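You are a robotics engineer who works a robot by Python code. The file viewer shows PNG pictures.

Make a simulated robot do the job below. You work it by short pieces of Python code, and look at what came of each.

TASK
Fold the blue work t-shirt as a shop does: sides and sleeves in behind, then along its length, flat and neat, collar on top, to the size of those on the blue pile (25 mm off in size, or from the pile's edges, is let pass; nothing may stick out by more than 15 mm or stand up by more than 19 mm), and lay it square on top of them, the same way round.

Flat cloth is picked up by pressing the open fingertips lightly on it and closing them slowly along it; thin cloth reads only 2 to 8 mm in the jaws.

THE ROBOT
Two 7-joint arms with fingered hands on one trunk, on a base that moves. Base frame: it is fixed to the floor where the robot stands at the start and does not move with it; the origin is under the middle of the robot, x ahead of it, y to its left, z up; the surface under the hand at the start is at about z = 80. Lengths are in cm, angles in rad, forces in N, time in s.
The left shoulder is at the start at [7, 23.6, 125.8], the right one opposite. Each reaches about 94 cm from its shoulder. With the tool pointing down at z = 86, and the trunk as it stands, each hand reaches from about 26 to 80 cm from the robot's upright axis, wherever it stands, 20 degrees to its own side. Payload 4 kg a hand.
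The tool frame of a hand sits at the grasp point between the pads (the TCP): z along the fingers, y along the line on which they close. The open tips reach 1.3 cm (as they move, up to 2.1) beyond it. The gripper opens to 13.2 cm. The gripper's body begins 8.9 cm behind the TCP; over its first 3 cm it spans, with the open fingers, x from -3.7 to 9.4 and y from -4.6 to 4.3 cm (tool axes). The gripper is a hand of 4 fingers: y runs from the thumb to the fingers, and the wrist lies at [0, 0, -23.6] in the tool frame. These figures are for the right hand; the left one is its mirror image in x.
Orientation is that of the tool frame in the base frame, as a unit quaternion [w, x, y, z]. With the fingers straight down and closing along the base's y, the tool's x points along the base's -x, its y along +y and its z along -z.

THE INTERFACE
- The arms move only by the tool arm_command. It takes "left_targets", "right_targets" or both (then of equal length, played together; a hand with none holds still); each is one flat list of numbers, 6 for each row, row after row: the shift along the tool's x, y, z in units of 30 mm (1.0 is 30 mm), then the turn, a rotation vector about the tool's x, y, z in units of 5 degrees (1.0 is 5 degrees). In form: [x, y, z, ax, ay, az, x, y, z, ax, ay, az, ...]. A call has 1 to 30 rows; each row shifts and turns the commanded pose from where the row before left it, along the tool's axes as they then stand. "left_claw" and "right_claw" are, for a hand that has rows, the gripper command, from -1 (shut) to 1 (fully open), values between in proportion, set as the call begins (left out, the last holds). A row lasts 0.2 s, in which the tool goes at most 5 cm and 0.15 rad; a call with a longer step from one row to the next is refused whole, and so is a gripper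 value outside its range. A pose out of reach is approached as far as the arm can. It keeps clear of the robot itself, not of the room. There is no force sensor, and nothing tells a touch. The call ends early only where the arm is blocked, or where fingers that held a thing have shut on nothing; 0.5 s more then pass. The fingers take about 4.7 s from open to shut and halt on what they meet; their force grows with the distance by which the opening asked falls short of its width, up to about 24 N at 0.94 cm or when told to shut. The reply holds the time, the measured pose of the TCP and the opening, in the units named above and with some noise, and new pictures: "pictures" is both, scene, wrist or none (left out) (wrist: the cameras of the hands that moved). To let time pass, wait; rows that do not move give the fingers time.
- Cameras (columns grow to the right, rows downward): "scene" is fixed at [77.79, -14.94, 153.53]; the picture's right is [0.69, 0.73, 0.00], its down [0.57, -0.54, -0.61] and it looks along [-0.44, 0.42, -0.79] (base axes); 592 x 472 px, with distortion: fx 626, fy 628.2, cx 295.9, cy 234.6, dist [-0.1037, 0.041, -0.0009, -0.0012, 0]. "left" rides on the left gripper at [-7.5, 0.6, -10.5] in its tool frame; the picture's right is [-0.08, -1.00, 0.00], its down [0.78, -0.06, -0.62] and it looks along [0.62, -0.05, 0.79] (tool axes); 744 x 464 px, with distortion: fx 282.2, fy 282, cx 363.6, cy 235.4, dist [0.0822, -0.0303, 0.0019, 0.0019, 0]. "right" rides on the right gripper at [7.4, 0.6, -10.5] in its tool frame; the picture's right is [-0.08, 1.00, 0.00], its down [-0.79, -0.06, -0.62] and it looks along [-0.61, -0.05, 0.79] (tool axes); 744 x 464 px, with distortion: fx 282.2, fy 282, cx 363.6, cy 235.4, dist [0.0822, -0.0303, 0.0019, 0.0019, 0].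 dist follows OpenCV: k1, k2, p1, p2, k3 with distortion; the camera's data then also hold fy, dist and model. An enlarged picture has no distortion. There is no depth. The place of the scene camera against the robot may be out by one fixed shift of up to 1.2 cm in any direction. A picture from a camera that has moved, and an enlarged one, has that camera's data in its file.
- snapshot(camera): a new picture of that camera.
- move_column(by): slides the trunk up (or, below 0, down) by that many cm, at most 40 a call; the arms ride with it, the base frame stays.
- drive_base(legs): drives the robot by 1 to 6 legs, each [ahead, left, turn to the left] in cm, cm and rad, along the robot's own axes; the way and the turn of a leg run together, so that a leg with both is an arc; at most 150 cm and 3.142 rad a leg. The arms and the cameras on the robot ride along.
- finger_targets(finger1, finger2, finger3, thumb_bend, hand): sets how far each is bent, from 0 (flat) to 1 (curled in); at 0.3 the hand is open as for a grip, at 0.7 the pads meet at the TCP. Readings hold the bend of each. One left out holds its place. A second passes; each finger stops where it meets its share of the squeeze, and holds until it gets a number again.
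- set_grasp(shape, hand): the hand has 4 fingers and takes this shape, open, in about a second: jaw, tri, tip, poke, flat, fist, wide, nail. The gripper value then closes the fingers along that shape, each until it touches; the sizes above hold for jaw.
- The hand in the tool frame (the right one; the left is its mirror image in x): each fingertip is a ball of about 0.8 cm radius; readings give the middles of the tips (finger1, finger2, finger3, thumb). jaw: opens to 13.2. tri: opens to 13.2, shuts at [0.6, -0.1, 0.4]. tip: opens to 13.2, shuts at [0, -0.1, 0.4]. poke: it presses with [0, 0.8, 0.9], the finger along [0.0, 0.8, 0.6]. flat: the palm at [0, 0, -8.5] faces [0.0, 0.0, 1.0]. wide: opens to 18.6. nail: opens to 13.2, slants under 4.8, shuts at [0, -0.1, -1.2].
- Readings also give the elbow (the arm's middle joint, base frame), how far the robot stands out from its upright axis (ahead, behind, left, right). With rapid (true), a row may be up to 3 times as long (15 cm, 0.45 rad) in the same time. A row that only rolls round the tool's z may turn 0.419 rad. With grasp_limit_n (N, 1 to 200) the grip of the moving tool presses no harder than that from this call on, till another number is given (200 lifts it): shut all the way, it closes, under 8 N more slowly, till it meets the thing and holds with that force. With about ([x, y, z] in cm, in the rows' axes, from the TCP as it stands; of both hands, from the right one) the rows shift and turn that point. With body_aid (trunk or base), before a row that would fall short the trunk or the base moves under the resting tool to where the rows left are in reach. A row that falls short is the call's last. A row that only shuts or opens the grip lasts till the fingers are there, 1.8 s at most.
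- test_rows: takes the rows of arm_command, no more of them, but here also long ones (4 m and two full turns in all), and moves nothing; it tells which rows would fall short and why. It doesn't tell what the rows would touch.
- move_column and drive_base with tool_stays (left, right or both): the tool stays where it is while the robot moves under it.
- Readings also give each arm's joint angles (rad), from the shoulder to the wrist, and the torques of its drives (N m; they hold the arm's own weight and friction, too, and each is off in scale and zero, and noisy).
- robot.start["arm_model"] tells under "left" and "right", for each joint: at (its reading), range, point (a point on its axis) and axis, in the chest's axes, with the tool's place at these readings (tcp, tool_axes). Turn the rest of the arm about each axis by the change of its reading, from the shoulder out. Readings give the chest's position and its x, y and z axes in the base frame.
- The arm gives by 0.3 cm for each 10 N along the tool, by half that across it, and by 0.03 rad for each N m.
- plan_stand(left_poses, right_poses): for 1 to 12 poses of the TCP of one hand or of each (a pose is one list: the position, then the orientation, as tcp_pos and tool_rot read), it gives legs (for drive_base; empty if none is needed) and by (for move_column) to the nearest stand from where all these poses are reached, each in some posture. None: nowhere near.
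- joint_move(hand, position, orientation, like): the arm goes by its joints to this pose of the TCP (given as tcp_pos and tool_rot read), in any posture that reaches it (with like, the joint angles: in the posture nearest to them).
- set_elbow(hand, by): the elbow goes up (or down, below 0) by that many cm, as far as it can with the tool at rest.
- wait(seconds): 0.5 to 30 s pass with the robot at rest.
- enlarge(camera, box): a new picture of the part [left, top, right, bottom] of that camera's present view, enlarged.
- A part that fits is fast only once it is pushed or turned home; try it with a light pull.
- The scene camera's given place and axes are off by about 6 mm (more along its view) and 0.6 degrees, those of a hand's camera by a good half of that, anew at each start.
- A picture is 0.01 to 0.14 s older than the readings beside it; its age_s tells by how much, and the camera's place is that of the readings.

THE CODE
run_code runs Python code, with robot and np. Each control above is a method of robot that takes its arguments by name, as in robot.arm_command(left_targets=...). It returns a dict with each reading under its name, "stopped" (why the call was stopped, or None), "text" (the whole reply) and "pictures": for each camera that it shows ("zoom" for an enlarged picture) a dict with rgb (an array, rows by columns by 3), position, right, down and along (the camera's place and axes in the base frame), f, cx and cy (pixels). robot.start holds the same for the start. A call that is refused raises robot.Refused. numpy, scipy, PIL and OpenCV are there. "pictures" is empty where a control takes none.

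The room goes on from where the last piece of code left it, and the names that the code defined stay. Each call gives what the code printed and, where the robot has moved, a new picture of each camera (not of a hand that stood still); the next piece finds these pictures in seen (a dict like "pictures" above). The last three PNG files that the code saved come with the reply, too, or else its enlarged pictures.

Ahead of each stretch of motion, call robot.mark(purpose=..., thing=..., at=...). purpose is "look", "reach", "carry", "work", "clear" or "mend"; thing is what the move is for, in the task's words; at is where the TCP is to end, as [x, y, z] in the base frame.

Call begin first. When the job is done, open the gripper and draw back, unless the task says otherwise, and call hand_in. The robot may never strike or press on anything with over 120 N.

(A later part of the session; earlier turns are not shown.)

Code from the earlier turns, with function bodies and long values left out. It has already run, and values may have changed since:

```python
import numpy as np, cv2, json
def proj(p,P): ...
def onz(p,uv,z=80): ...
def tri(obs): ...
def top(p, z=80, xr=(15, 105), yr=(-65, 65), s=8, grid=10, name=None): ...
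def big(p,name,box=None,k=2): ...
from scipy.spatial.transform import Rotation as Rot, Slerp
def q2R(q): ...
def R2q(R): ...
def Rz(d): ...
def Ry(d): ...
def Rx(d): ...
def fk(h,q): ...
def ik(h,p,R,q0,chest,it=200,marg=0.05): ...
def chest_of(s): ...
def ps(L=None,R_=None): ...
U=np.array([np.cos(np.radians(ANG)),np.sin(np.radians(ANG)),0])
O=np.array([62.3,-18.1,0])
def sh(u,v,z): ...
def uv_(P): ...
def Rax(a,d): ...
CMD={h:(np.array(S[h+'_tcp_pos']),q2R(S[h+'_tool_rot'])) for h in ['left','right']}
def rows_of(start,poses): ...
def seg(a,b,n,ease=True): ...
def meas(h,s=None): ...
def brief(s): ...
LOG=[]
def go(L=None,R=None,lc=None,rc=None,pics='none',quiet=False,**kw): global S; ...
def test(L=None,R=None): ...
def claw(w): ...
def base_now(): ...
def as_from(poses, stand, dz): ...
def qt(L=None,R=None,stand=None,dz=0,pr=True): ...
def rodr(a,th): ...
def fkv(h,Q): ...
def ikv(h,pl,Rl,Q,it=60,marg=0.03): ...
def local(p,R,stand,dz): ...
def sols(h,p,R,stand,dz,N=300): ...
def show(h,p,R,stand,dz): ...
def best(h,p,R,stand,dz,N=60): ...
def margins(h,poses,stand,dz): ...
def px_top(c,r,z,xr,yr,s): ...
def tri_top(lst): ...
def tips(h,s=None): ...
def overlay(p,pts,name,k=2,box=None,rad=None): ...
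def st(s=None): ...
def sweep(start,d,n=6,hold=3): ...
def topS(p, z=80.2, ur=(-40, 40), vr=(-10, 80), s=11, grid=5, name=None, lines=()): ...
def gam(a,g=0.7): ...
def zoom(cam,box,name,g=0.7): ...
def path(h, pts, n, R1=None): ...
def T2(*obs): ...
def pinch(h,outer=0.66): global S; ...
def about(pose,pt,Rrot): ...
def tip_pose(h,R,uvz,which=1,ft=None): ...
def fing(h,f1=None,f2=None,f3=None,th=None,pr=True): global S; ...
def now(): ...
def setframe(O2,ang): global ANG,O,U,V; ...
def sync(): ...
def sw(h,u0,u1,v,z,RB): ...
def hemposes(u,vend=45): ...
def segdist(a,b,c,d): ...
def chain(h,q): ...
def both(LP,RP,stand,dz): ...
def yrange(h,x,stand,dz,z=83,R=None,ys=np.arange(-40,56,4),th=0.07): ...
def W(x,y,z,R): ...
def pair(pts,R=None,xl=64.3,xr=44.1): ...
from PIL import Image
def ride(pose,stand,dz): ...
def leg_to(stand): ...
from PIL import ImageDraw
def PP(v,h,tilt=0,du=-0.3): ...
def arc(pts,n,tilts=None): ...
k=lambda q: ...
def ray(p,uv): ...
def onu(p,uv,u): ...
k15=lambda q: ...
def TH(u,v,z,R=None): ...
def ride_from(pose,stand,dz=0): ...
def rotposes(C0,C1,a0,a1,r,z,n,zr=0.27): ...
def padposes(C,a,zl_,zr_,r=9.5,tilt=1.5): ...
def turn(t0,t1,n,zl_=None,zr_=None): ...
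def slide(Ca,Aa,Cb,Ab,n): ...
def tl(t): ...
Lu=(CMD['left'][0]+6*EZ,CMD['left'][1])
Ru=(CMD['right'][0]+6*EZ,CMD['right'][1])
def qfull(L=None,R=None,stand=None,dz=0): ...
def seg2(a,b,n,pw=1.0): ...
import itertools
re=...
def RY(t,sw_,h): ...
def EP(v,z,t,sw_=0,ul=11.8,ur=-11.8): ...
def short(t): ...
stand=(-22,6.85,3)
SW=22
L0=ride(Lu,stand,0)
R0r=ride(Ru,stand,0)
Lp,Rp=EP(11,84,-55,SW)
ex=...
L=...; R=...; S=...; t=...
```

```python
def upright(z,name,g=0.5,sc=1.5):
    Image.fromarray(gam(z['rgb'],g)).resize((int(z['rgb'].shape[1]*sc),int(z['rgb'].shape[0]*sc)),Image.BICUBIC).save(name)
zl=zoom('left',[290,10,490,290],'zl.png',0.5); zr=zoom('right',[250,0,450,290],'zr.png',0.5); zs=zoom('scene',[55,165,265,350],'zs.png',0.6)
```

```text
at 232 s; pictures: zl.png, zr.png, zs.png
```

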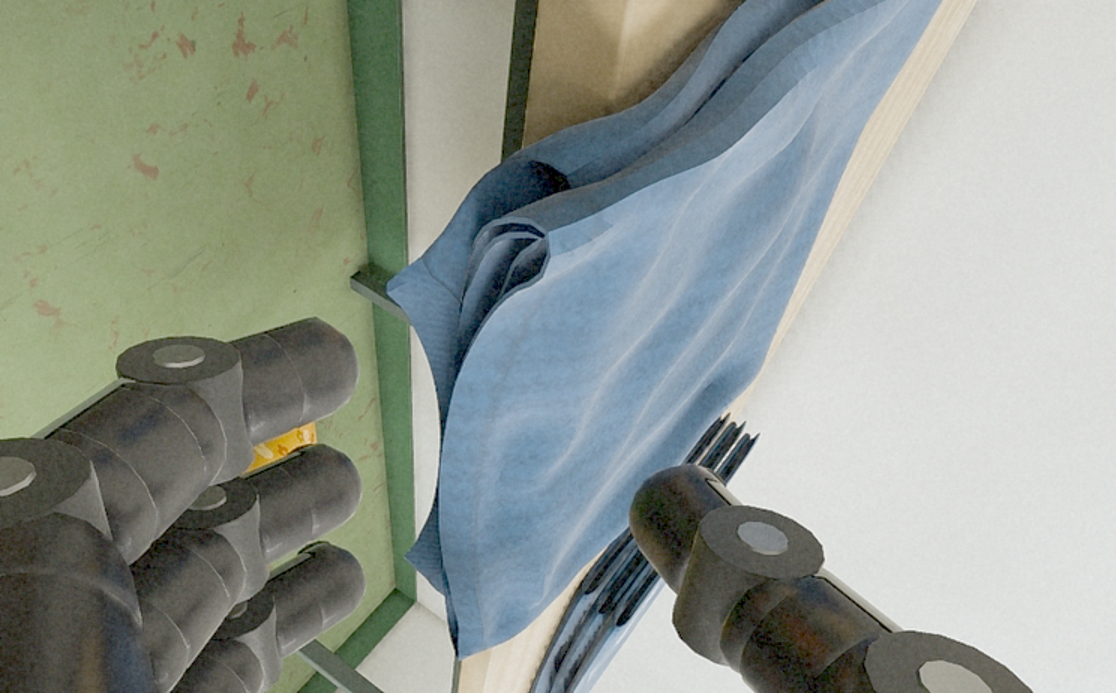

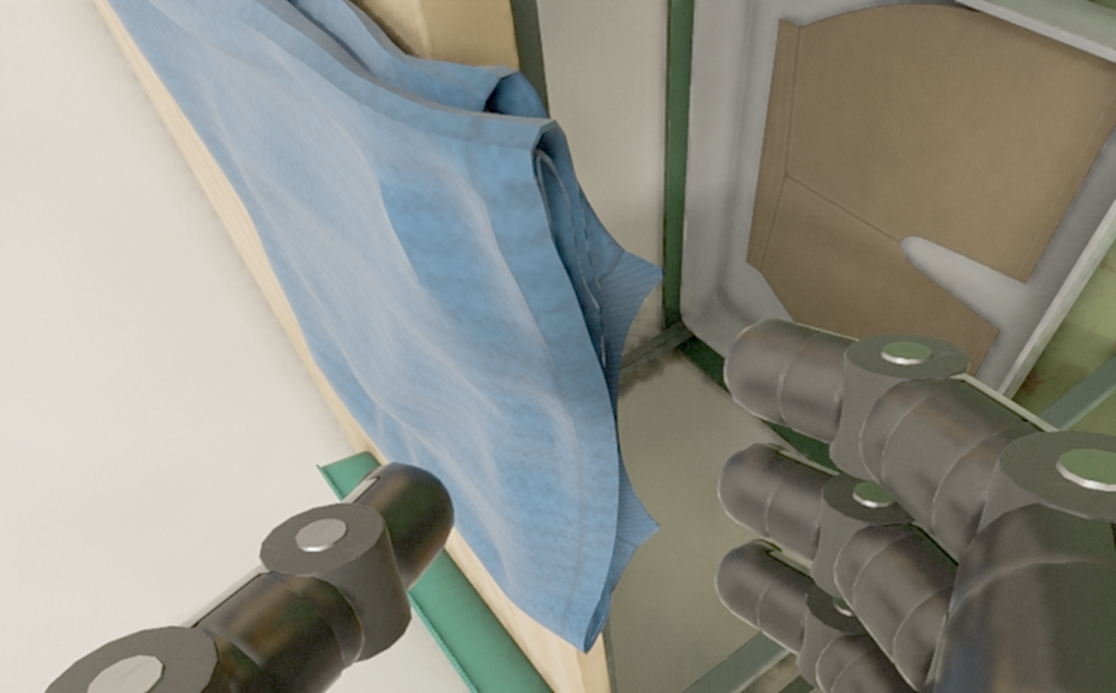

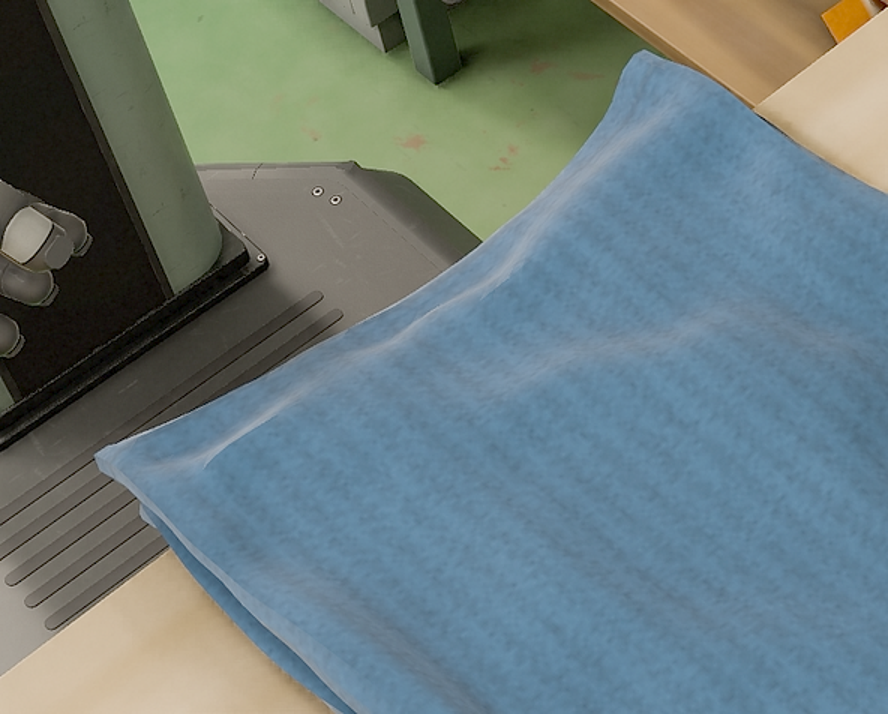

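```python
for nm,obs in [('L hem',[(zl,(548,235)),(zs,(640,50)),(zr,(585,652))]),('L hem lr',[(zl,(548,235)),(zr,(585,652))]),('L tip',[(zl,(388,288)),(zr,(660,528))]),('R tip',[(zr,(662,272)),(zl,(405,557))]),
   ('R hem',[(zr,(550,124)),(zs,(97,457)),(zl,(458,657))]),('R hem lr',[(zr,(550,124)),(zl,(458,657))]),('R sh',[(zr,(512,70)),(zs,(140,512))])]:
    X,e=T2(*obs); print(nm,np.round(X,2),e)
def onplane(p,px,u):
    c=np.array(p['position']); d=ray(p,k15(px))[0]; t=(u-(c-O)@U)/(d@U); X=c+t*d; return np.round(np.r_[uv_(X),X[2]],2)
print('L sh',[onplane(zl,(540,162),u) for u in (13.5,14,14.5)])
def curve_match(pa,A,pb,B):
    B=np.array(B,float); Bd=np.vstack([np.linspace(B[i],B[i+1],30) for i in range(len(B)-1)])
    for a in A:
        r=[T2((pa,a),(pb,tuple(b))) for b in Bd]; i=int(np.argmin([x[1][0] for x in r])); print('   ',a,np.round(r[i][0],2),r[i][1],i)
sil=[(97,455),(140,433),(200,408),(300,358),(400,303),(470,253),(530,203),(590,135),(615,85),(635,52)]
print('left edge'); curve_match(zl,[(545,272),(505,297),(475,335),(455,380),(443,430)],zs,sil)
print('right edge'); curve_match(zr,[(533,160),(545,220),(565,275),(590,330),(610,390)],zs,sil)
print(uv_(np.array(zl['position'])),zl['position'][2],uv_(np.array(zr['position'])),zr['position'][2])
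```

```text
L hem [12.35  4.57 81.13] [0.47 0.31 0.48]
L hem lr [12.28  4.36 80.98] [0.42 0.42]
L tip [ 7.04  3.4  75.06] [0.42 0.42]
R tip [-8.67  3.92 75.61] [0.49 0.49]
R hem [-14.46   4.83  79.7 ] [0.48 0.45 0.39]
R hem lr [-14.73   4.58  79.5 ] [0.31 0.31]
R sh [-14.59   2.28  79.31] [0.24 0.24]
L sh [array([13.5 ,  4.14, 79.91]), array([14.  ,  4.87, 80.33]), array([14.5 ,  5.59, 80.75])]
left edge
    (545, 272) [11.61  4.88 80.86] [0.01 0.01] 256
    (505, 297) [10.22  4.77 79.78] [0.01 0.01] 228
    (475, 335) [ 8.15  4.49 78.75] [0.01 0.01] 202
    (455, 380) [ 5.7   4.34 77.99] [0.01 0.01] 182
    (443, 430) [ 3.02  4.38 77.59] [0. 0.] 157
right edge
    (533, 160) [-14.3    4.71  80.47] [0.08 0.08] 0
    (545, 220) [-12.95   4.63  80.32] [0. 0.] 22
    (565, 275) [-11.19   4.49  79.89] [0.01 0.01] 47
    (590, 330) [-9.04  4.45 79.28] [0.02 0.02] 68
    (610, 390) [-6.11  4.31 78.65] [0.01 0.01] 88
[22.55 17.24] 87.58 [-22.66  17.11] 87.49
at 232 s; pictures: none, as the robot has not moved
```

```python
zl1,zr1,zs1=zl,zr,zs
fing('left',0.54,0.69,0.54,0.46); fing('right',0.54,0.69,0.54,0.46)
fb=np.array([0,0.99,0.52])
def BP(h,u,v,z,t=-58,sw_=None):
    R=RY(t,SW if sw_ is None else sw_,h); return (sh(u,v,z)-R@fb,R)
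L=seg(CMD['left'],BP('left',11.3,6.8,77.4),7); R=seg(CMD['right'],BP('right',-13.2,6.8,77.8),7)
t=qt(L+[BP('left',11.3,3.6,77.2),BP('left',11.3,3.6,81)],R+[BP('right',-13.2,3.6,77.6),BP('right',-13.2,3.6,81)])
if 'every row' in t:
    go(L,R)
    for h in ('left','right'): print(h,np.round(np.c_[uv_(tips(h)),tips(h)[:,2]],2).tolist())
    zl=zoom('left',[300,60,520,300],'zl.png',0.5); zr=zoom('right',[220,60,440,300],'zr.png',0.5); zs=zoom('scene',[40,150,265,350],'zs.png',0.6)
```

```text
left t 234.1 [0.54, 0.69, 0.54, 0.47] [[-2.27, 3.37, 0.54], [-0.04, 1.05, 0.49], [2.26, 3.41, 0.48], [-0.03, -4.81, 0.48]] None
right t 235.2 [0.54, 0.68, 0.54, 0.47] [[2.32, 3.37, 0.47], [0.01, 1.23, 0.48], [-2.28, 3.39, 0.46], [-0.02, -5.0, 0.27]] None
(np.float64(-22.16), np.float64(6.9), np.float64(2.635605857601787)) 0 every row is in reach
t 237.0 stopped None base [-22.16, 6.9, 0.046] chest z 138.7
  left [17.73 20.61 78.57] err [-0.14  0.18  0.07] rot err [-0.1  0.1  0.2] w 7.13 bend [0.54, 0.69, 0.54, 0.47]
     q [0.529, 0.696, -2.1, 1.635, 1.044, -0.44, -2.025] tq [10.32, 5.59, 1.98, 7.58, 1.53, 0.47, 0.02] elb [-4.19, 51.49, 113.4]
  right [19.01 -4.4  79.03] err [-0.17  0.03  0.13] rot err [ 0.2 -0.4  0.2] w 7.07 bend [0.54, 0.69, 0.54, 0.47]
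     q [0.583, 0.721, -2.171, 1.646, 1.063, -0.424, -1.997] tq [8.23, 3.45, 3.18, 6.19, 1.42, 0.38, 0.01] elb [0.79, -36.59, 114.48]
left [[13.58, 7.47, 75.0], [11.53, 6.98, 77.43], [9.4, 8.96, 75.9], [11.55, 3.87, 82.4]]
right [[-15.33, 7.5, 75.47], [-13.2, 6.98, 77.98], [-11.08, 9.0, 76.37], [-13.24, 4.02, 83.16]]
at 237 s; pictures: scene, right, left, zl.png, zr.png, zs.png
```

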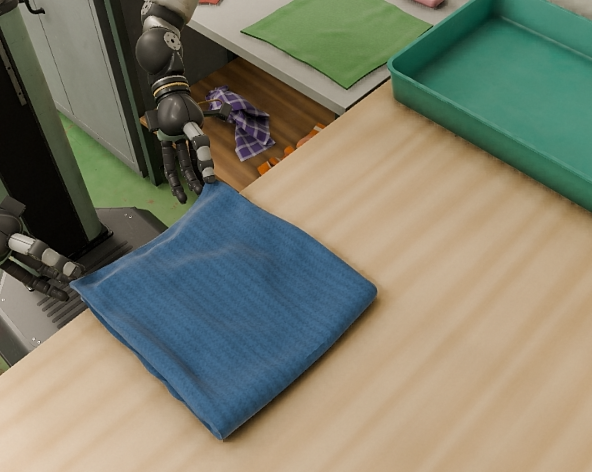

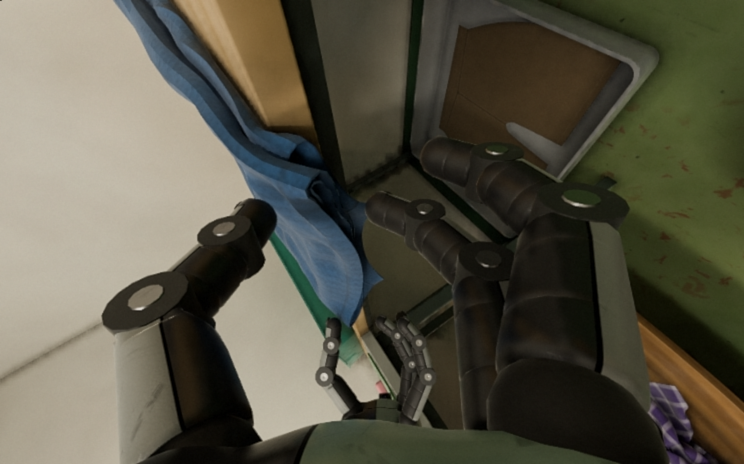

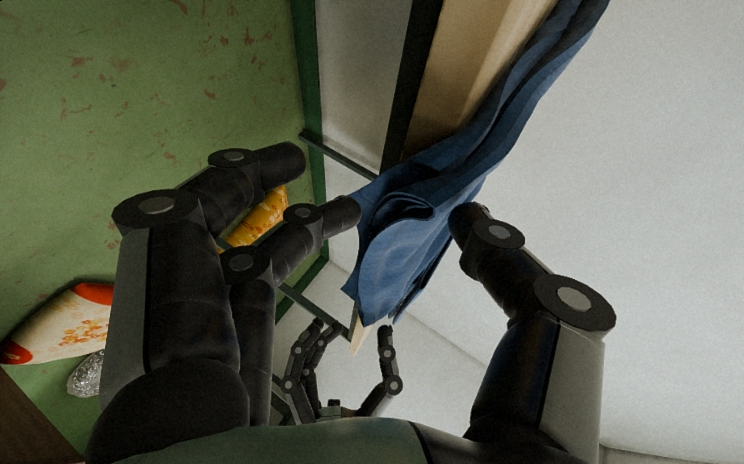

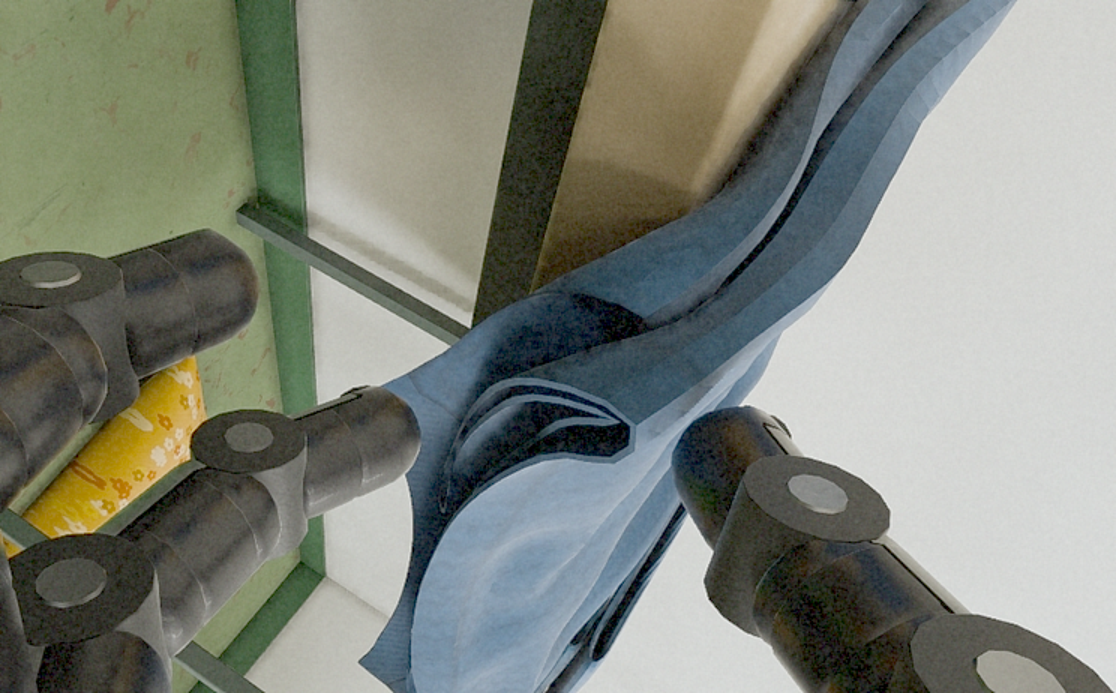

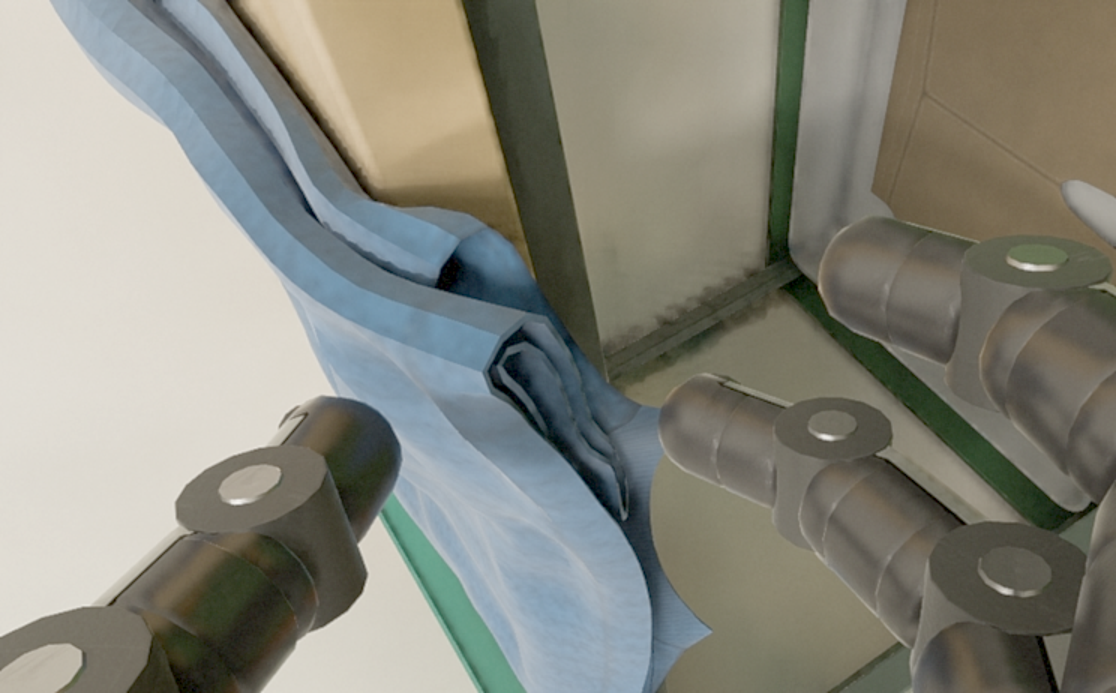

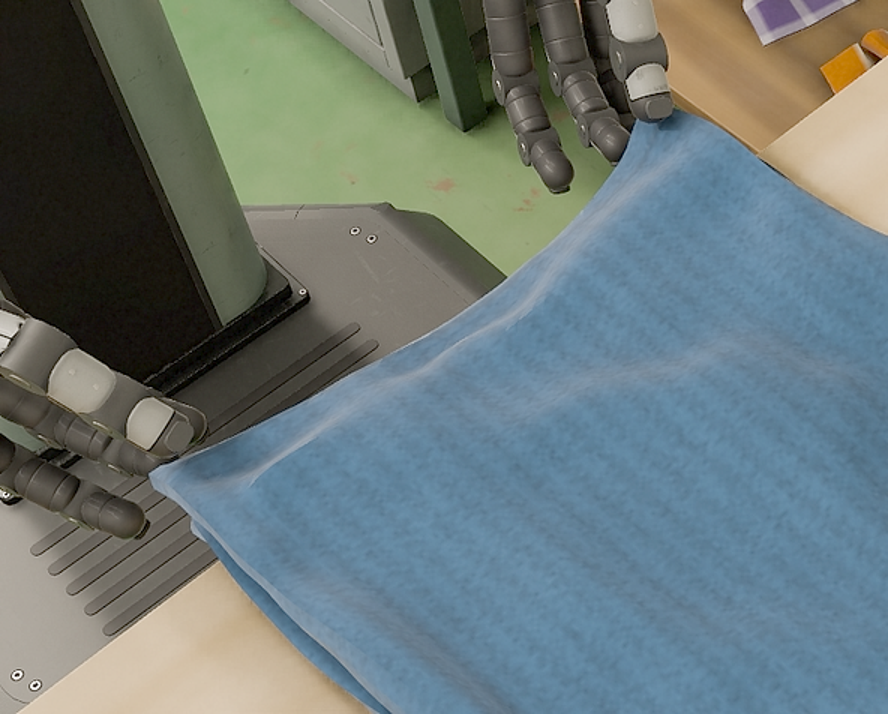

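```python
for nm,a,b in [('top',(548,235),(633,427)),('top2',(545,272),(620,460)),('loop',(515,218),(525,379)),('low',(480,235),(470,408)),('sh',(535,160),(560,292)),('sh2',(566,180),(642,320))]:
    X,e=T2((zl1,a),(zl,b)); print('L',nm,np.round(X,2),e)
print('L low'); curve_match(zl1,[(490,225),(475,245),(466,280),(460,320)],zl,[(530,378),(490,388),(465,413),(447,455),(441,510)])
print('L top'); curve_match(zl1,[(525,287),(505,297),(475,335)],zl,[(620,460),(545,458),(490,480),(450,520),(425,570),(412,640)])
print('L sh'); curve_match(zl1,[(510,160),(485,178),(460,210),(430,245)],zl,[(560,292),(520,300),(480,322),(440,355),(390,382)])
for nm,a,b in [('top',(533,150),(485,372)),('out',(555,122),(535,315)),('out2',(543,127),(505,335)),('flap',(603,365),(625,520)),('sh',(487,105),(437,282)),('sh2',(518,70),(485,225)),('sh3',(502,77),(460,240))]:
    X,e=T2((zr1,a),(zr,b)); print('R',nm,np.round(X,2),e)
print('R low'); curve_match(zr1,[(562,140),(575,180),(585,230),(597,300)],zr,[(535,315),(552,325),(578,365),(590,410),(620,460),(627,515)])
print('R sh'); curve_match(zr1,[(530,82),(548,115),(585,200),(610,240)],zr,[(485,225),(510,245),(540,290),(580,345),(605,382),(640,405)])
```

```text
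L top [12.67  5.03 80.87] [0. 0.]
L top2 [11.68  4.93 80.9 ] [0.01 0.01]
L loop [11.46  3.93 78.97] [0.32 0.32]
L low [11.3   4.88 78.54] [0.38 0.38]
L sh [12.17  2.56 78.61] [0.23 0.23]
L sh2 [12.63  3.01 80.02] [0.02 0.02]
L low
    (490, 225) [11.58  4.33 78.86] [0. 0.] 2
    (475, 245) [10.5   3.98 78.21] [0. 0.] 25
    (466, 280) [ 8.68  3.37 77.54] [0.01 0.01] 52
    (460, 320) [ 6.71  3.   77.12] [0.01 0.01] 78
L top
    (525, 287) [10.68  4.59 80.23] [0.01 0.01] 16
    (505, 297) [ 9.92  4.46 79.59] [0. 0.] 32
    (475, 335) [ 7.93  4.29 78.62] [0.01 0.01] 62
L sh
    (510, 160) [12.68  3.38 78.64] [0. 0.] 2
    (485, 178) [11.87  3.29 77.91] [0. 0.] 35
    (460, 210) [10.64  3.27 77.16] [0. 0.] 68
    (430, 245) [ 9.34  3.56 76.37] [0. 0.] 101
R top [-14.62   4.73  80.45] [0.02 0.02]
R out [-14.34   3.86  79.25] [0.05 0.05]
R out2 [-14.68   4.31  79.89] [0.01 0.01]
R flap [-6.78  3.94 78.52] [0.07 0.07]
R sh [-14.62   2.61  80.22] [0.03 0.03]
R sh2 [-14.69   2.02  79.01] [0.03 0.03]
R sh3 [-14.79   2.2   79.53] [0.04 0.04]
R low
    (562, 140) [-13.76   3.57  78.99] [0. 0.] 15
    (575, 180) [-12.6    3.42  78.64] [0. 0.] 48
    (585, 230) [-11.24   3.49  78.52] [0. 0.] 79
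    (597, 300) [-8.49  3.08 78.05] [0. 0.] 111
R sh
    (530, 82) [-14.46   2.27  78.85] [0. 0.] 23
    (548, 115) [-13.81   2.6   78.69] [0. 0.] 50
    (585, 200) [-11.67   3.03  78.14] [0. 0.] 99
    (610, 240) [-10.48   3.38  77.68] [0. 0.] 135
at 237 s; pictures: none, as the robot has not moved
```

```python
zl2,zr2=zl,zr
fing('left',0.40,None,0.40,None); fing('right',0.40,None,0.40,None)
def BP(h,u,v,z,t=-58,sw_=None):
    R=RY(t,SW if sw_ is None else sw_,h); f=np.array([0,1.03 if h=='left' else 1.2,0.5]); return (sh(u-(0.18 if h=='left' else 0),v-0.16,z-0.1)-R@f,R)
def bpath(h,pts,n,t=-58):
    P=[BP(h,*q,t) for q in pts]; return path(h,[tuple(np.r_[uv_(p[0]),p[0][2]]) for p in P],n,P[-1][1])
def balls():
    for h in ('left','right'): print(h,np.round(np.c_[uv_(tips(h)),tips(h)[:,2]],2).tolist())
L=bpath('left',[(12.2,4.9,77.4),(12.15,4.05,78.2),(11.9,3.9,79.3)],9); R=bpath('right',[(-14.0,4.5,77.4),(-14.05,3.45,78.0),(-13.9,3.25,79.2)],9)
t=qt(L,R)
if 'every row' in t:
    go(L,R,quiet=True); balls()
    zl=zoom('left',[300,100,480,290],'zl.png',0.5); zr=zoom('right',[260,100,440,290],'zr.png',0.5)
```

```text
left t 238.1 [0.4, 0.69, 0.4, 0.47] [[-2.32, 5.64, 0.55], [-0.04, 1.05, 0.49], [2.3, 5.65, 0.51], [-0.03, -4.81, 0.48]] None
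right t 239.0 [0.41, 0.69, 0.4, 0.47] [[2.26, 5.67, 0.49], [0.02, 0.96, 0.47], [-2.25, 5.71, 0.6], [-0.02, -5.0, 0.27]] None
(np.float64(-22.16), np.float64(6.9), np.float64(2.635605857601787)) 0 every row is in reach
left [[13.98, 5.62, 74.89], [11.9, 3.95, 79.26], [9.7, 7.11, 75.83], [11.91, 0.84, 84.23]]
right [[-15.99, 4.91, 74.96], [-13.9, 3.17, 79.41], [-11.76, 6.29, 75.75], [-13.93, 0.2, 84.58]]
at 241 s; pictures: scene, right, left, zl.png, zr.png
```

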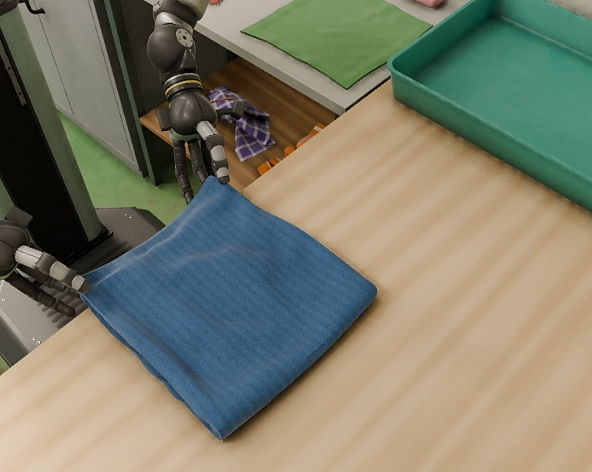

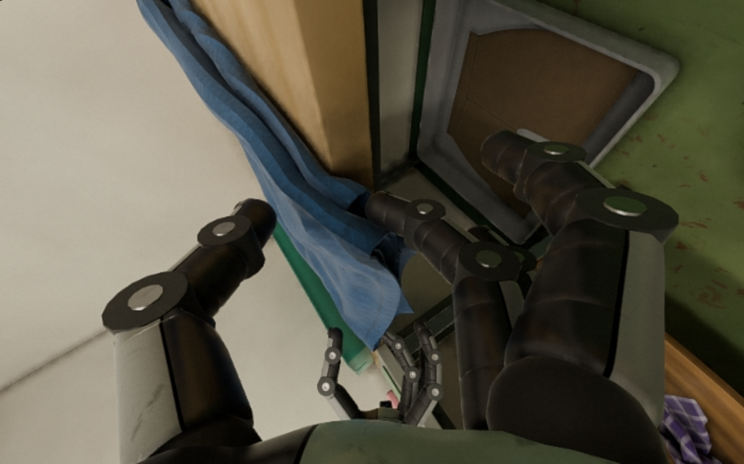

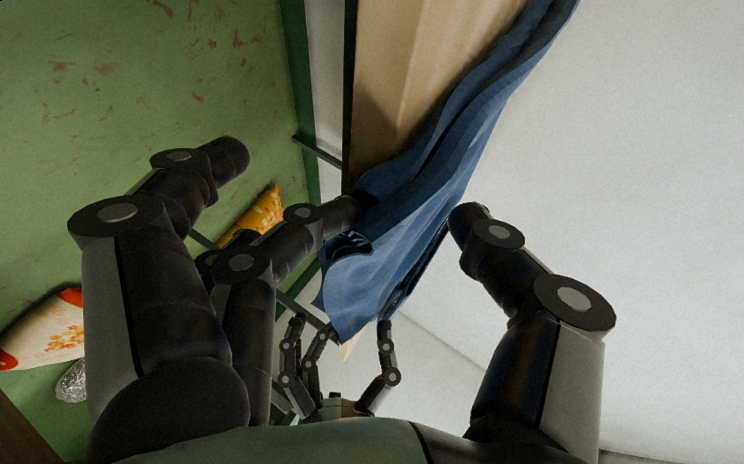

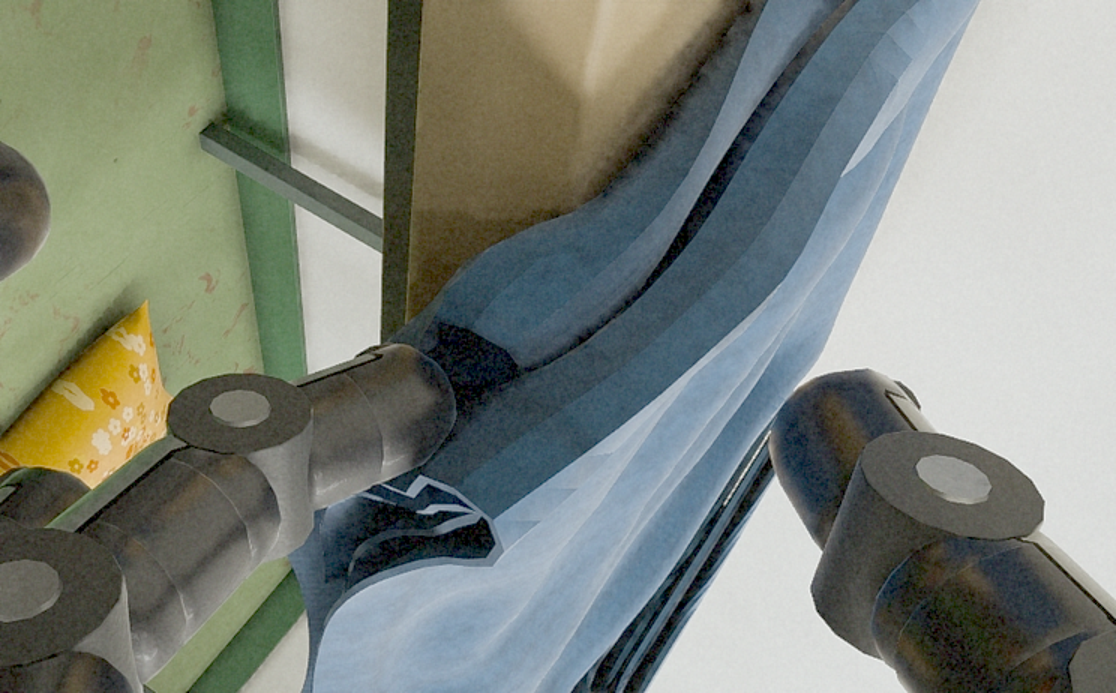

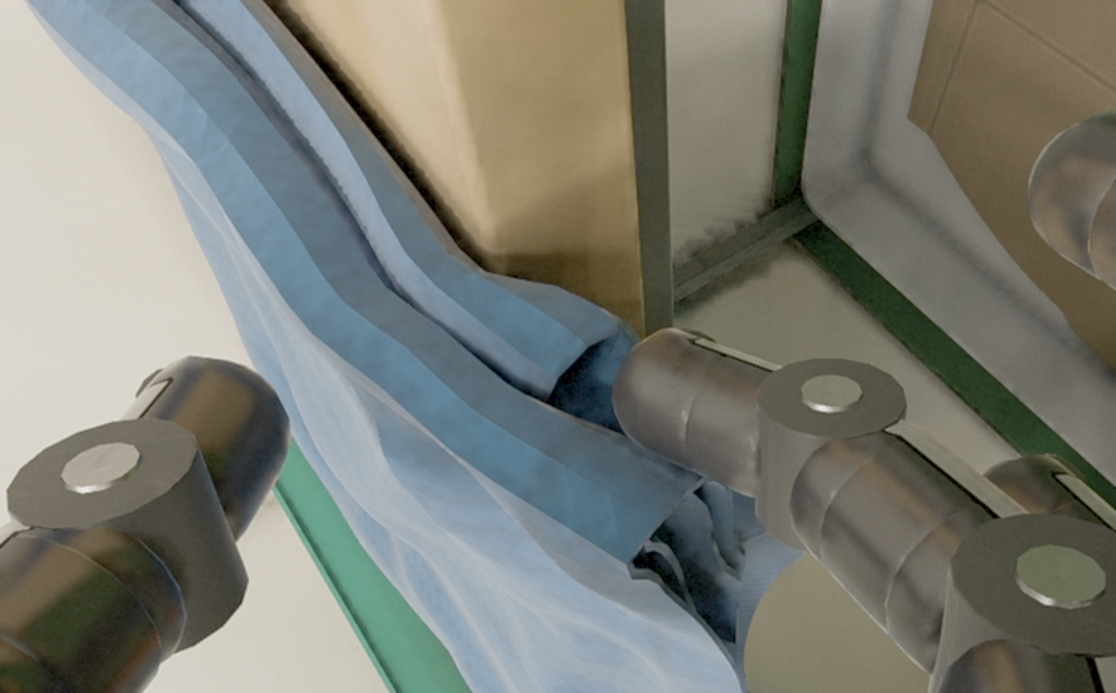

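```python
def BP(h,u,v,z,t=-58,sw_=None):
    R=RY(t,SW if sw_ is None else sw_,h); f=np.array([0,1.03,0.5]); return (sh(u-(0.18 if h=='left' else 0),v-0.14,z-0.08)-R@f,R)
L=bpath('left',[(11.7,3.8,80.8),(11.3,3.3,82.0),(10.8,2.8,82.4)],9); R=bpath('right',[(-13.7,3.15,80.8),(-13.3,2.8,81.9),(-12.8,2.3,82.3)],9)
t=qt(L,R)
if 'every row' in t:
    go(L,R,quiet=True); balls()
    zl=zoom('left',[250,100,480,330],'zl.png',0.5); zr=zoom('right',[260,100,490,330],'zr.png',0.5)
```

```text
(np.float64(-22.16), np.float64(6.9), np.float64(2.635605857601787)) 0 every row is in reach
left [[12.91, 4.5, 78.03], [10.83, 2.82, 82.4], [8.63, 5.99, 78.97], [10.84, -0.29, 87.37]]
right [[-14.85, 4.13, 77.95], [-12.81, 2.38, 82.31], [-10.63, 5.52, 78.76], [-12.81, -0.54, 87.6]]
at 244 s; pictures: scene, right, left, zl.png, zr.png
```

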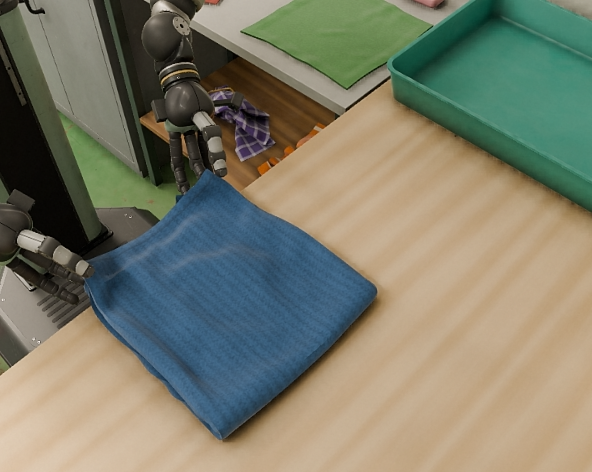

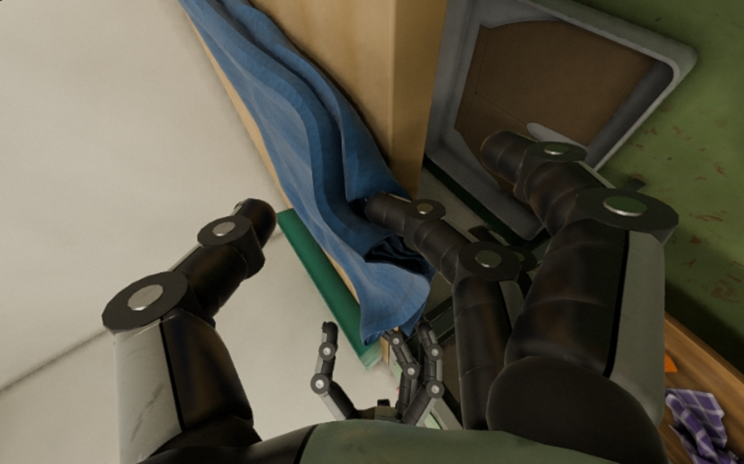

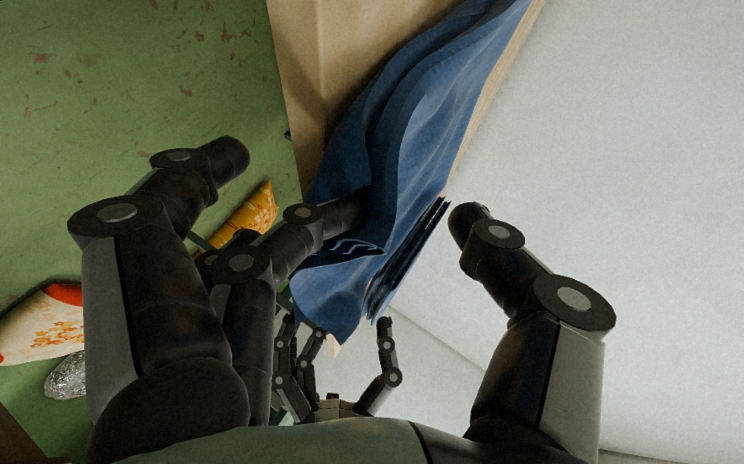

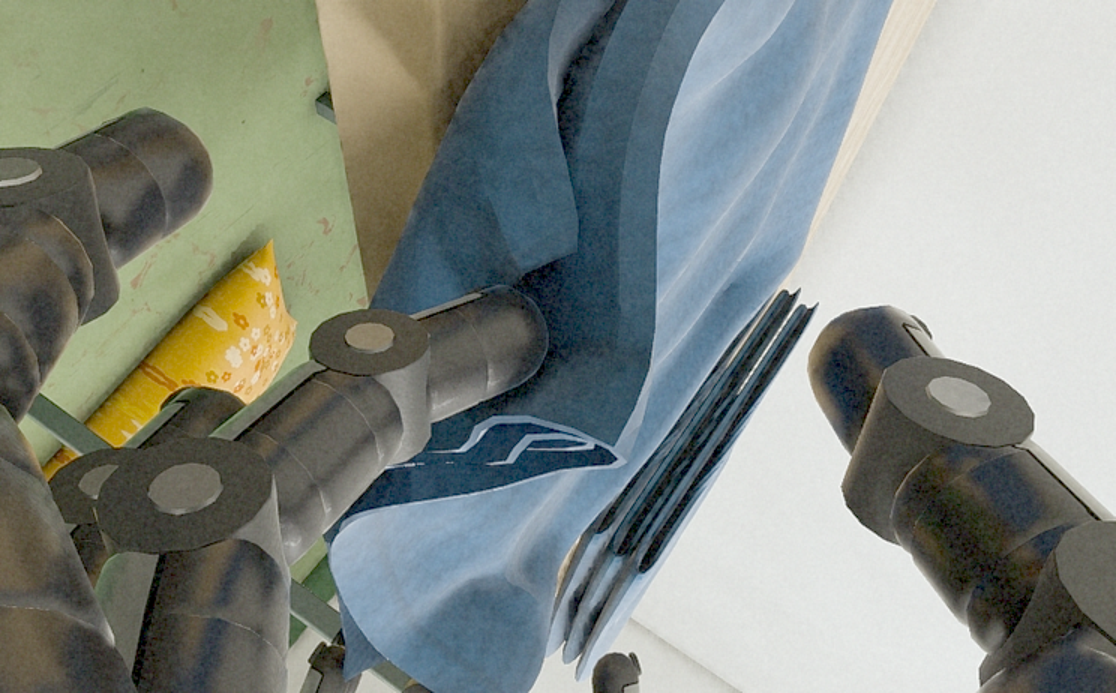

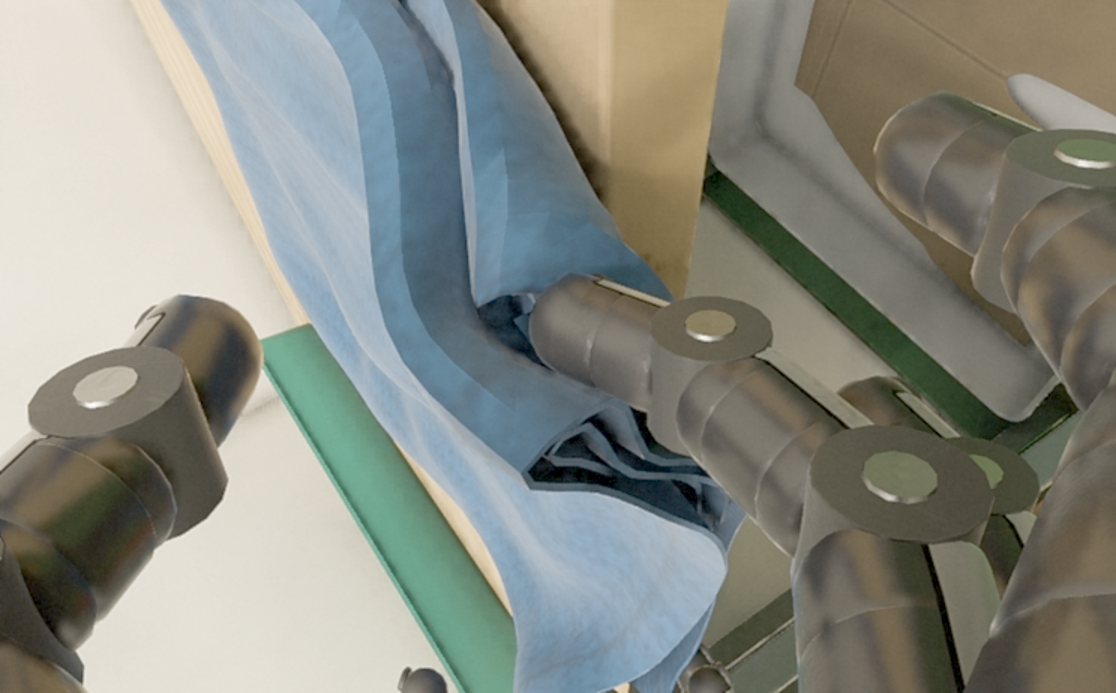

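```python
zl3,zr3=zl,zr
zsl=zoom('scene',[165,140,255,215],'zsl.png',0.6); zsr=zoom('scene',[45,235,135,310],'zsr.png',0.6)
for h,z,nm in [('left',zsl,'zsl.png'),('right',zsr,'zsr.png')]:
    T=tips(h); I=Image.open(nm); d=ImageDraw.Draw(I)
    for t in T:
        u=(proj(z,t)+.5)*1.5-.5; d.ellipse([u[0]-4,u[1]-4,u[0]+4,u[1]+4],fill='red')
    I.save(nm)
```

```text
at 244 s; pictures: zsl.png, zsr.png
```

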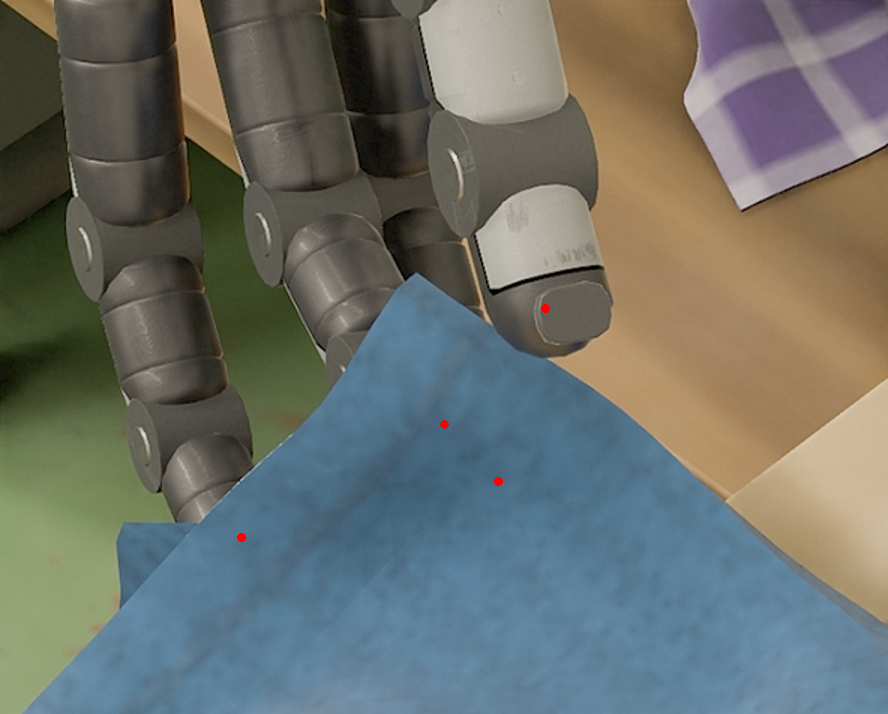

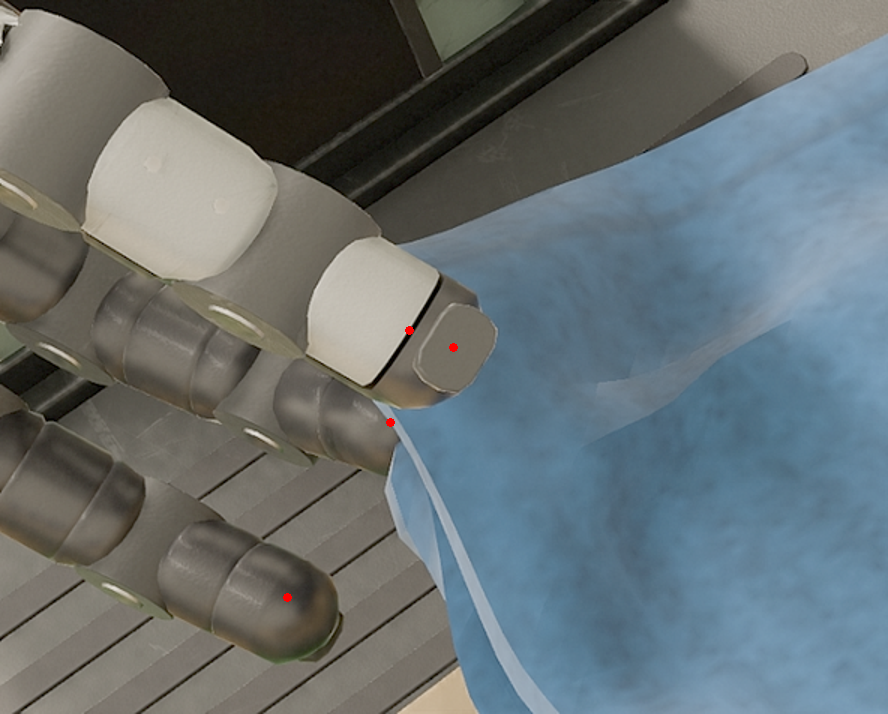

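```python
X,e=T2((zl3,(618,455)),(zsl,(415,273))); print('L corner',np.round(X,2),e)
fing('left',None,0.73,None,0.73); fing('right',None,0.73,None,0.73); balls()
zl=zoom('left',[270,120,460,310],'zl.png',0.5); zr=zoom('right',[280,120,470,310],'zr.png',0.5)
```

```text
L corner [11.25  3.52 85.08] [0.03 0.03]
left t 245.1 [0.4, 0.71, 0.4, 0.68] [[-2.32, 5.64, 0.55], [-0.03, 0.69, 0.36], [2.3, 5.65, 0.51], [0.02, -1.21, 0.26]] None
right t 246.3 [0.4, 0.71, 0.4, 0.69] [[2.26, 5.67, 0.49], [-0.09, 0.7, 0.29], [-2.25, 5.71, 0.6], [0.07, -1.16, 0.33]] None
left [[12.92, 4.55, 78.01], [10.84, 2.87, 82.74], [8.65, 6.04, 78.95], [10.91, 1.83, 84.35]]
right [[-14.88, 4.13, 77.94], [-12.78, 2.45, 82.74], [-10.66, 5.52, 78.75], [-12.91, 1.39, 84.27]]
at 247 s; pictures: scene, right, left, zl.png, zr.png
```

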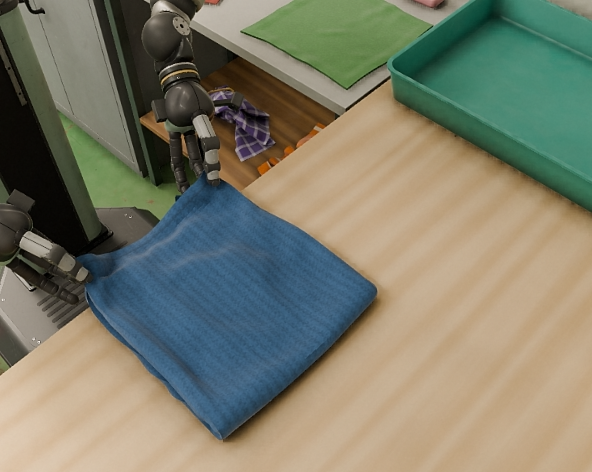

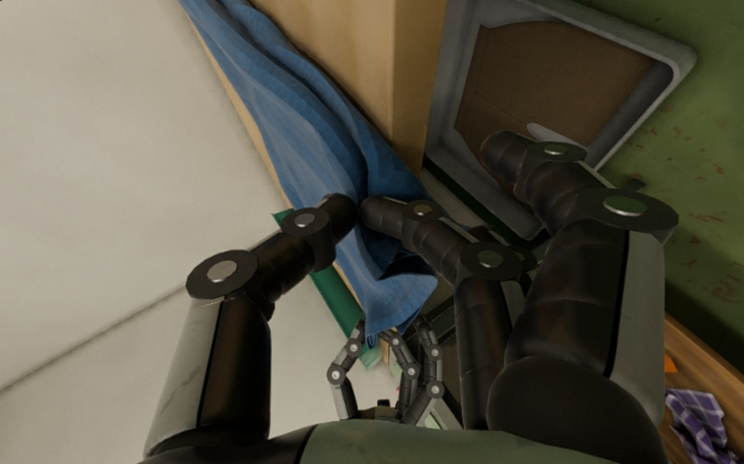

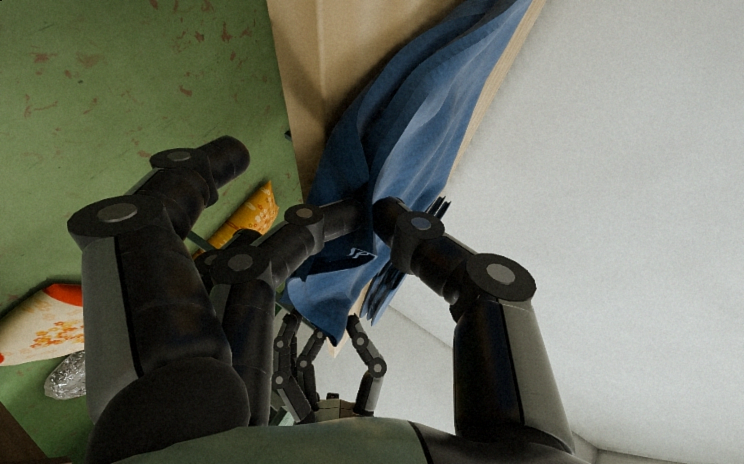

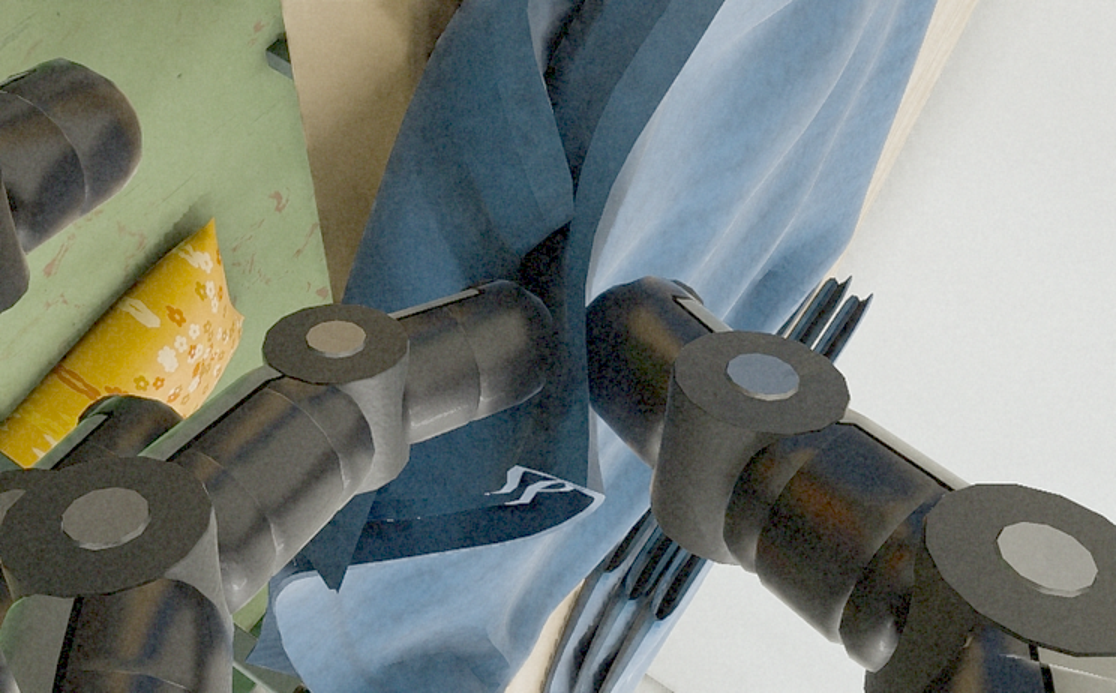

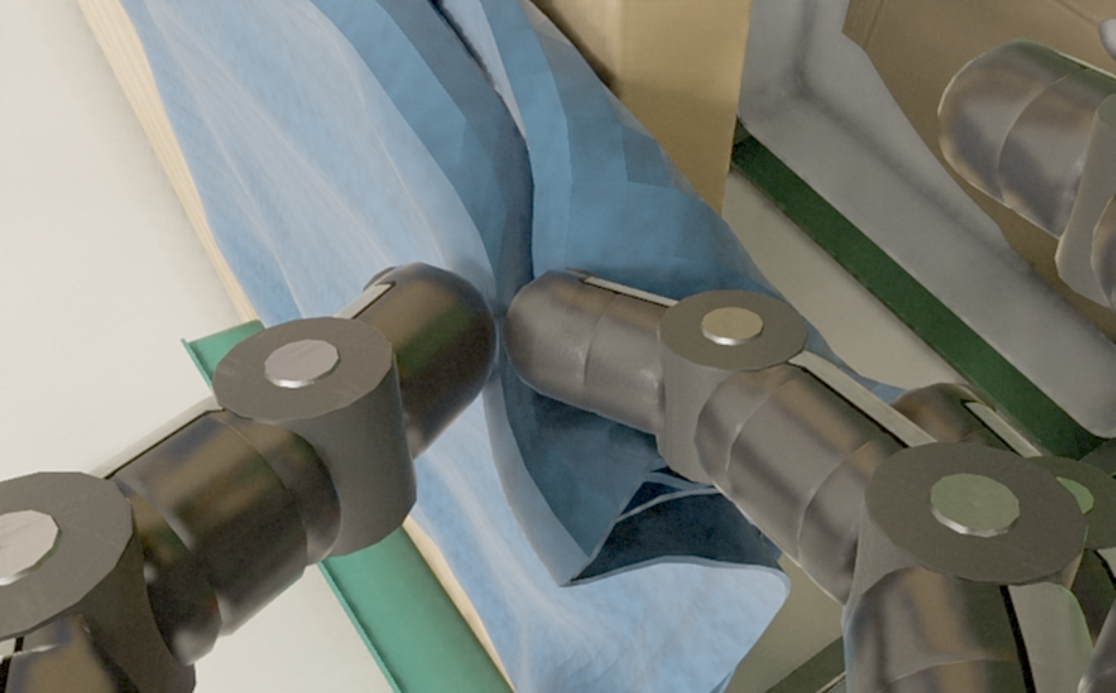

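```python
robot.mark(purpose='mend',thing='blue work t-shirt: set the hem back level with the shoulders',at=[float(x) for x in sh(11.2,0,88)])
def cur(h): p=CMD[h][0]; return np.r_[uv_(p),p[2]]
print(cur('left'),cur('right'))
L=path('left',[(11.0,0.3,88.3)],7); R=path('right',[(-13.0,-0.1,88.2)],7)
t=qt(L,R)
if 'every row' in t:
    go(L,R,quiet=True); balls(); print(S['left_width'],S['right_width'])
    zl=zoom('left',[200,60,500,350],'zl.png',0.5); zr=zoom('right',[240,60,540,350],'zr.png',0.5)
```

```text
[10.81  2.51 83.44] [-12.99   2.01  83.34]
(np.float64(-22.16), np.float64(6.9), np.float64(2.635605857601787)) 0 every row is in reach
left [[13.06, 2.36, 82.91], [10.99, 0.67, 87.64], [8.79, 3.84, 83.86], [11.06, -0.38, 89.25]]
right [[-14.87, 1.95, 82.82], [-12.77, 0.26, 87.62], [-10.66, 3.34, 83.63], [-12.9, -0.79, 89.15]]
5.71 5.71
at 250 s; pictures: scene, right, left, zl.png, zr.png
```

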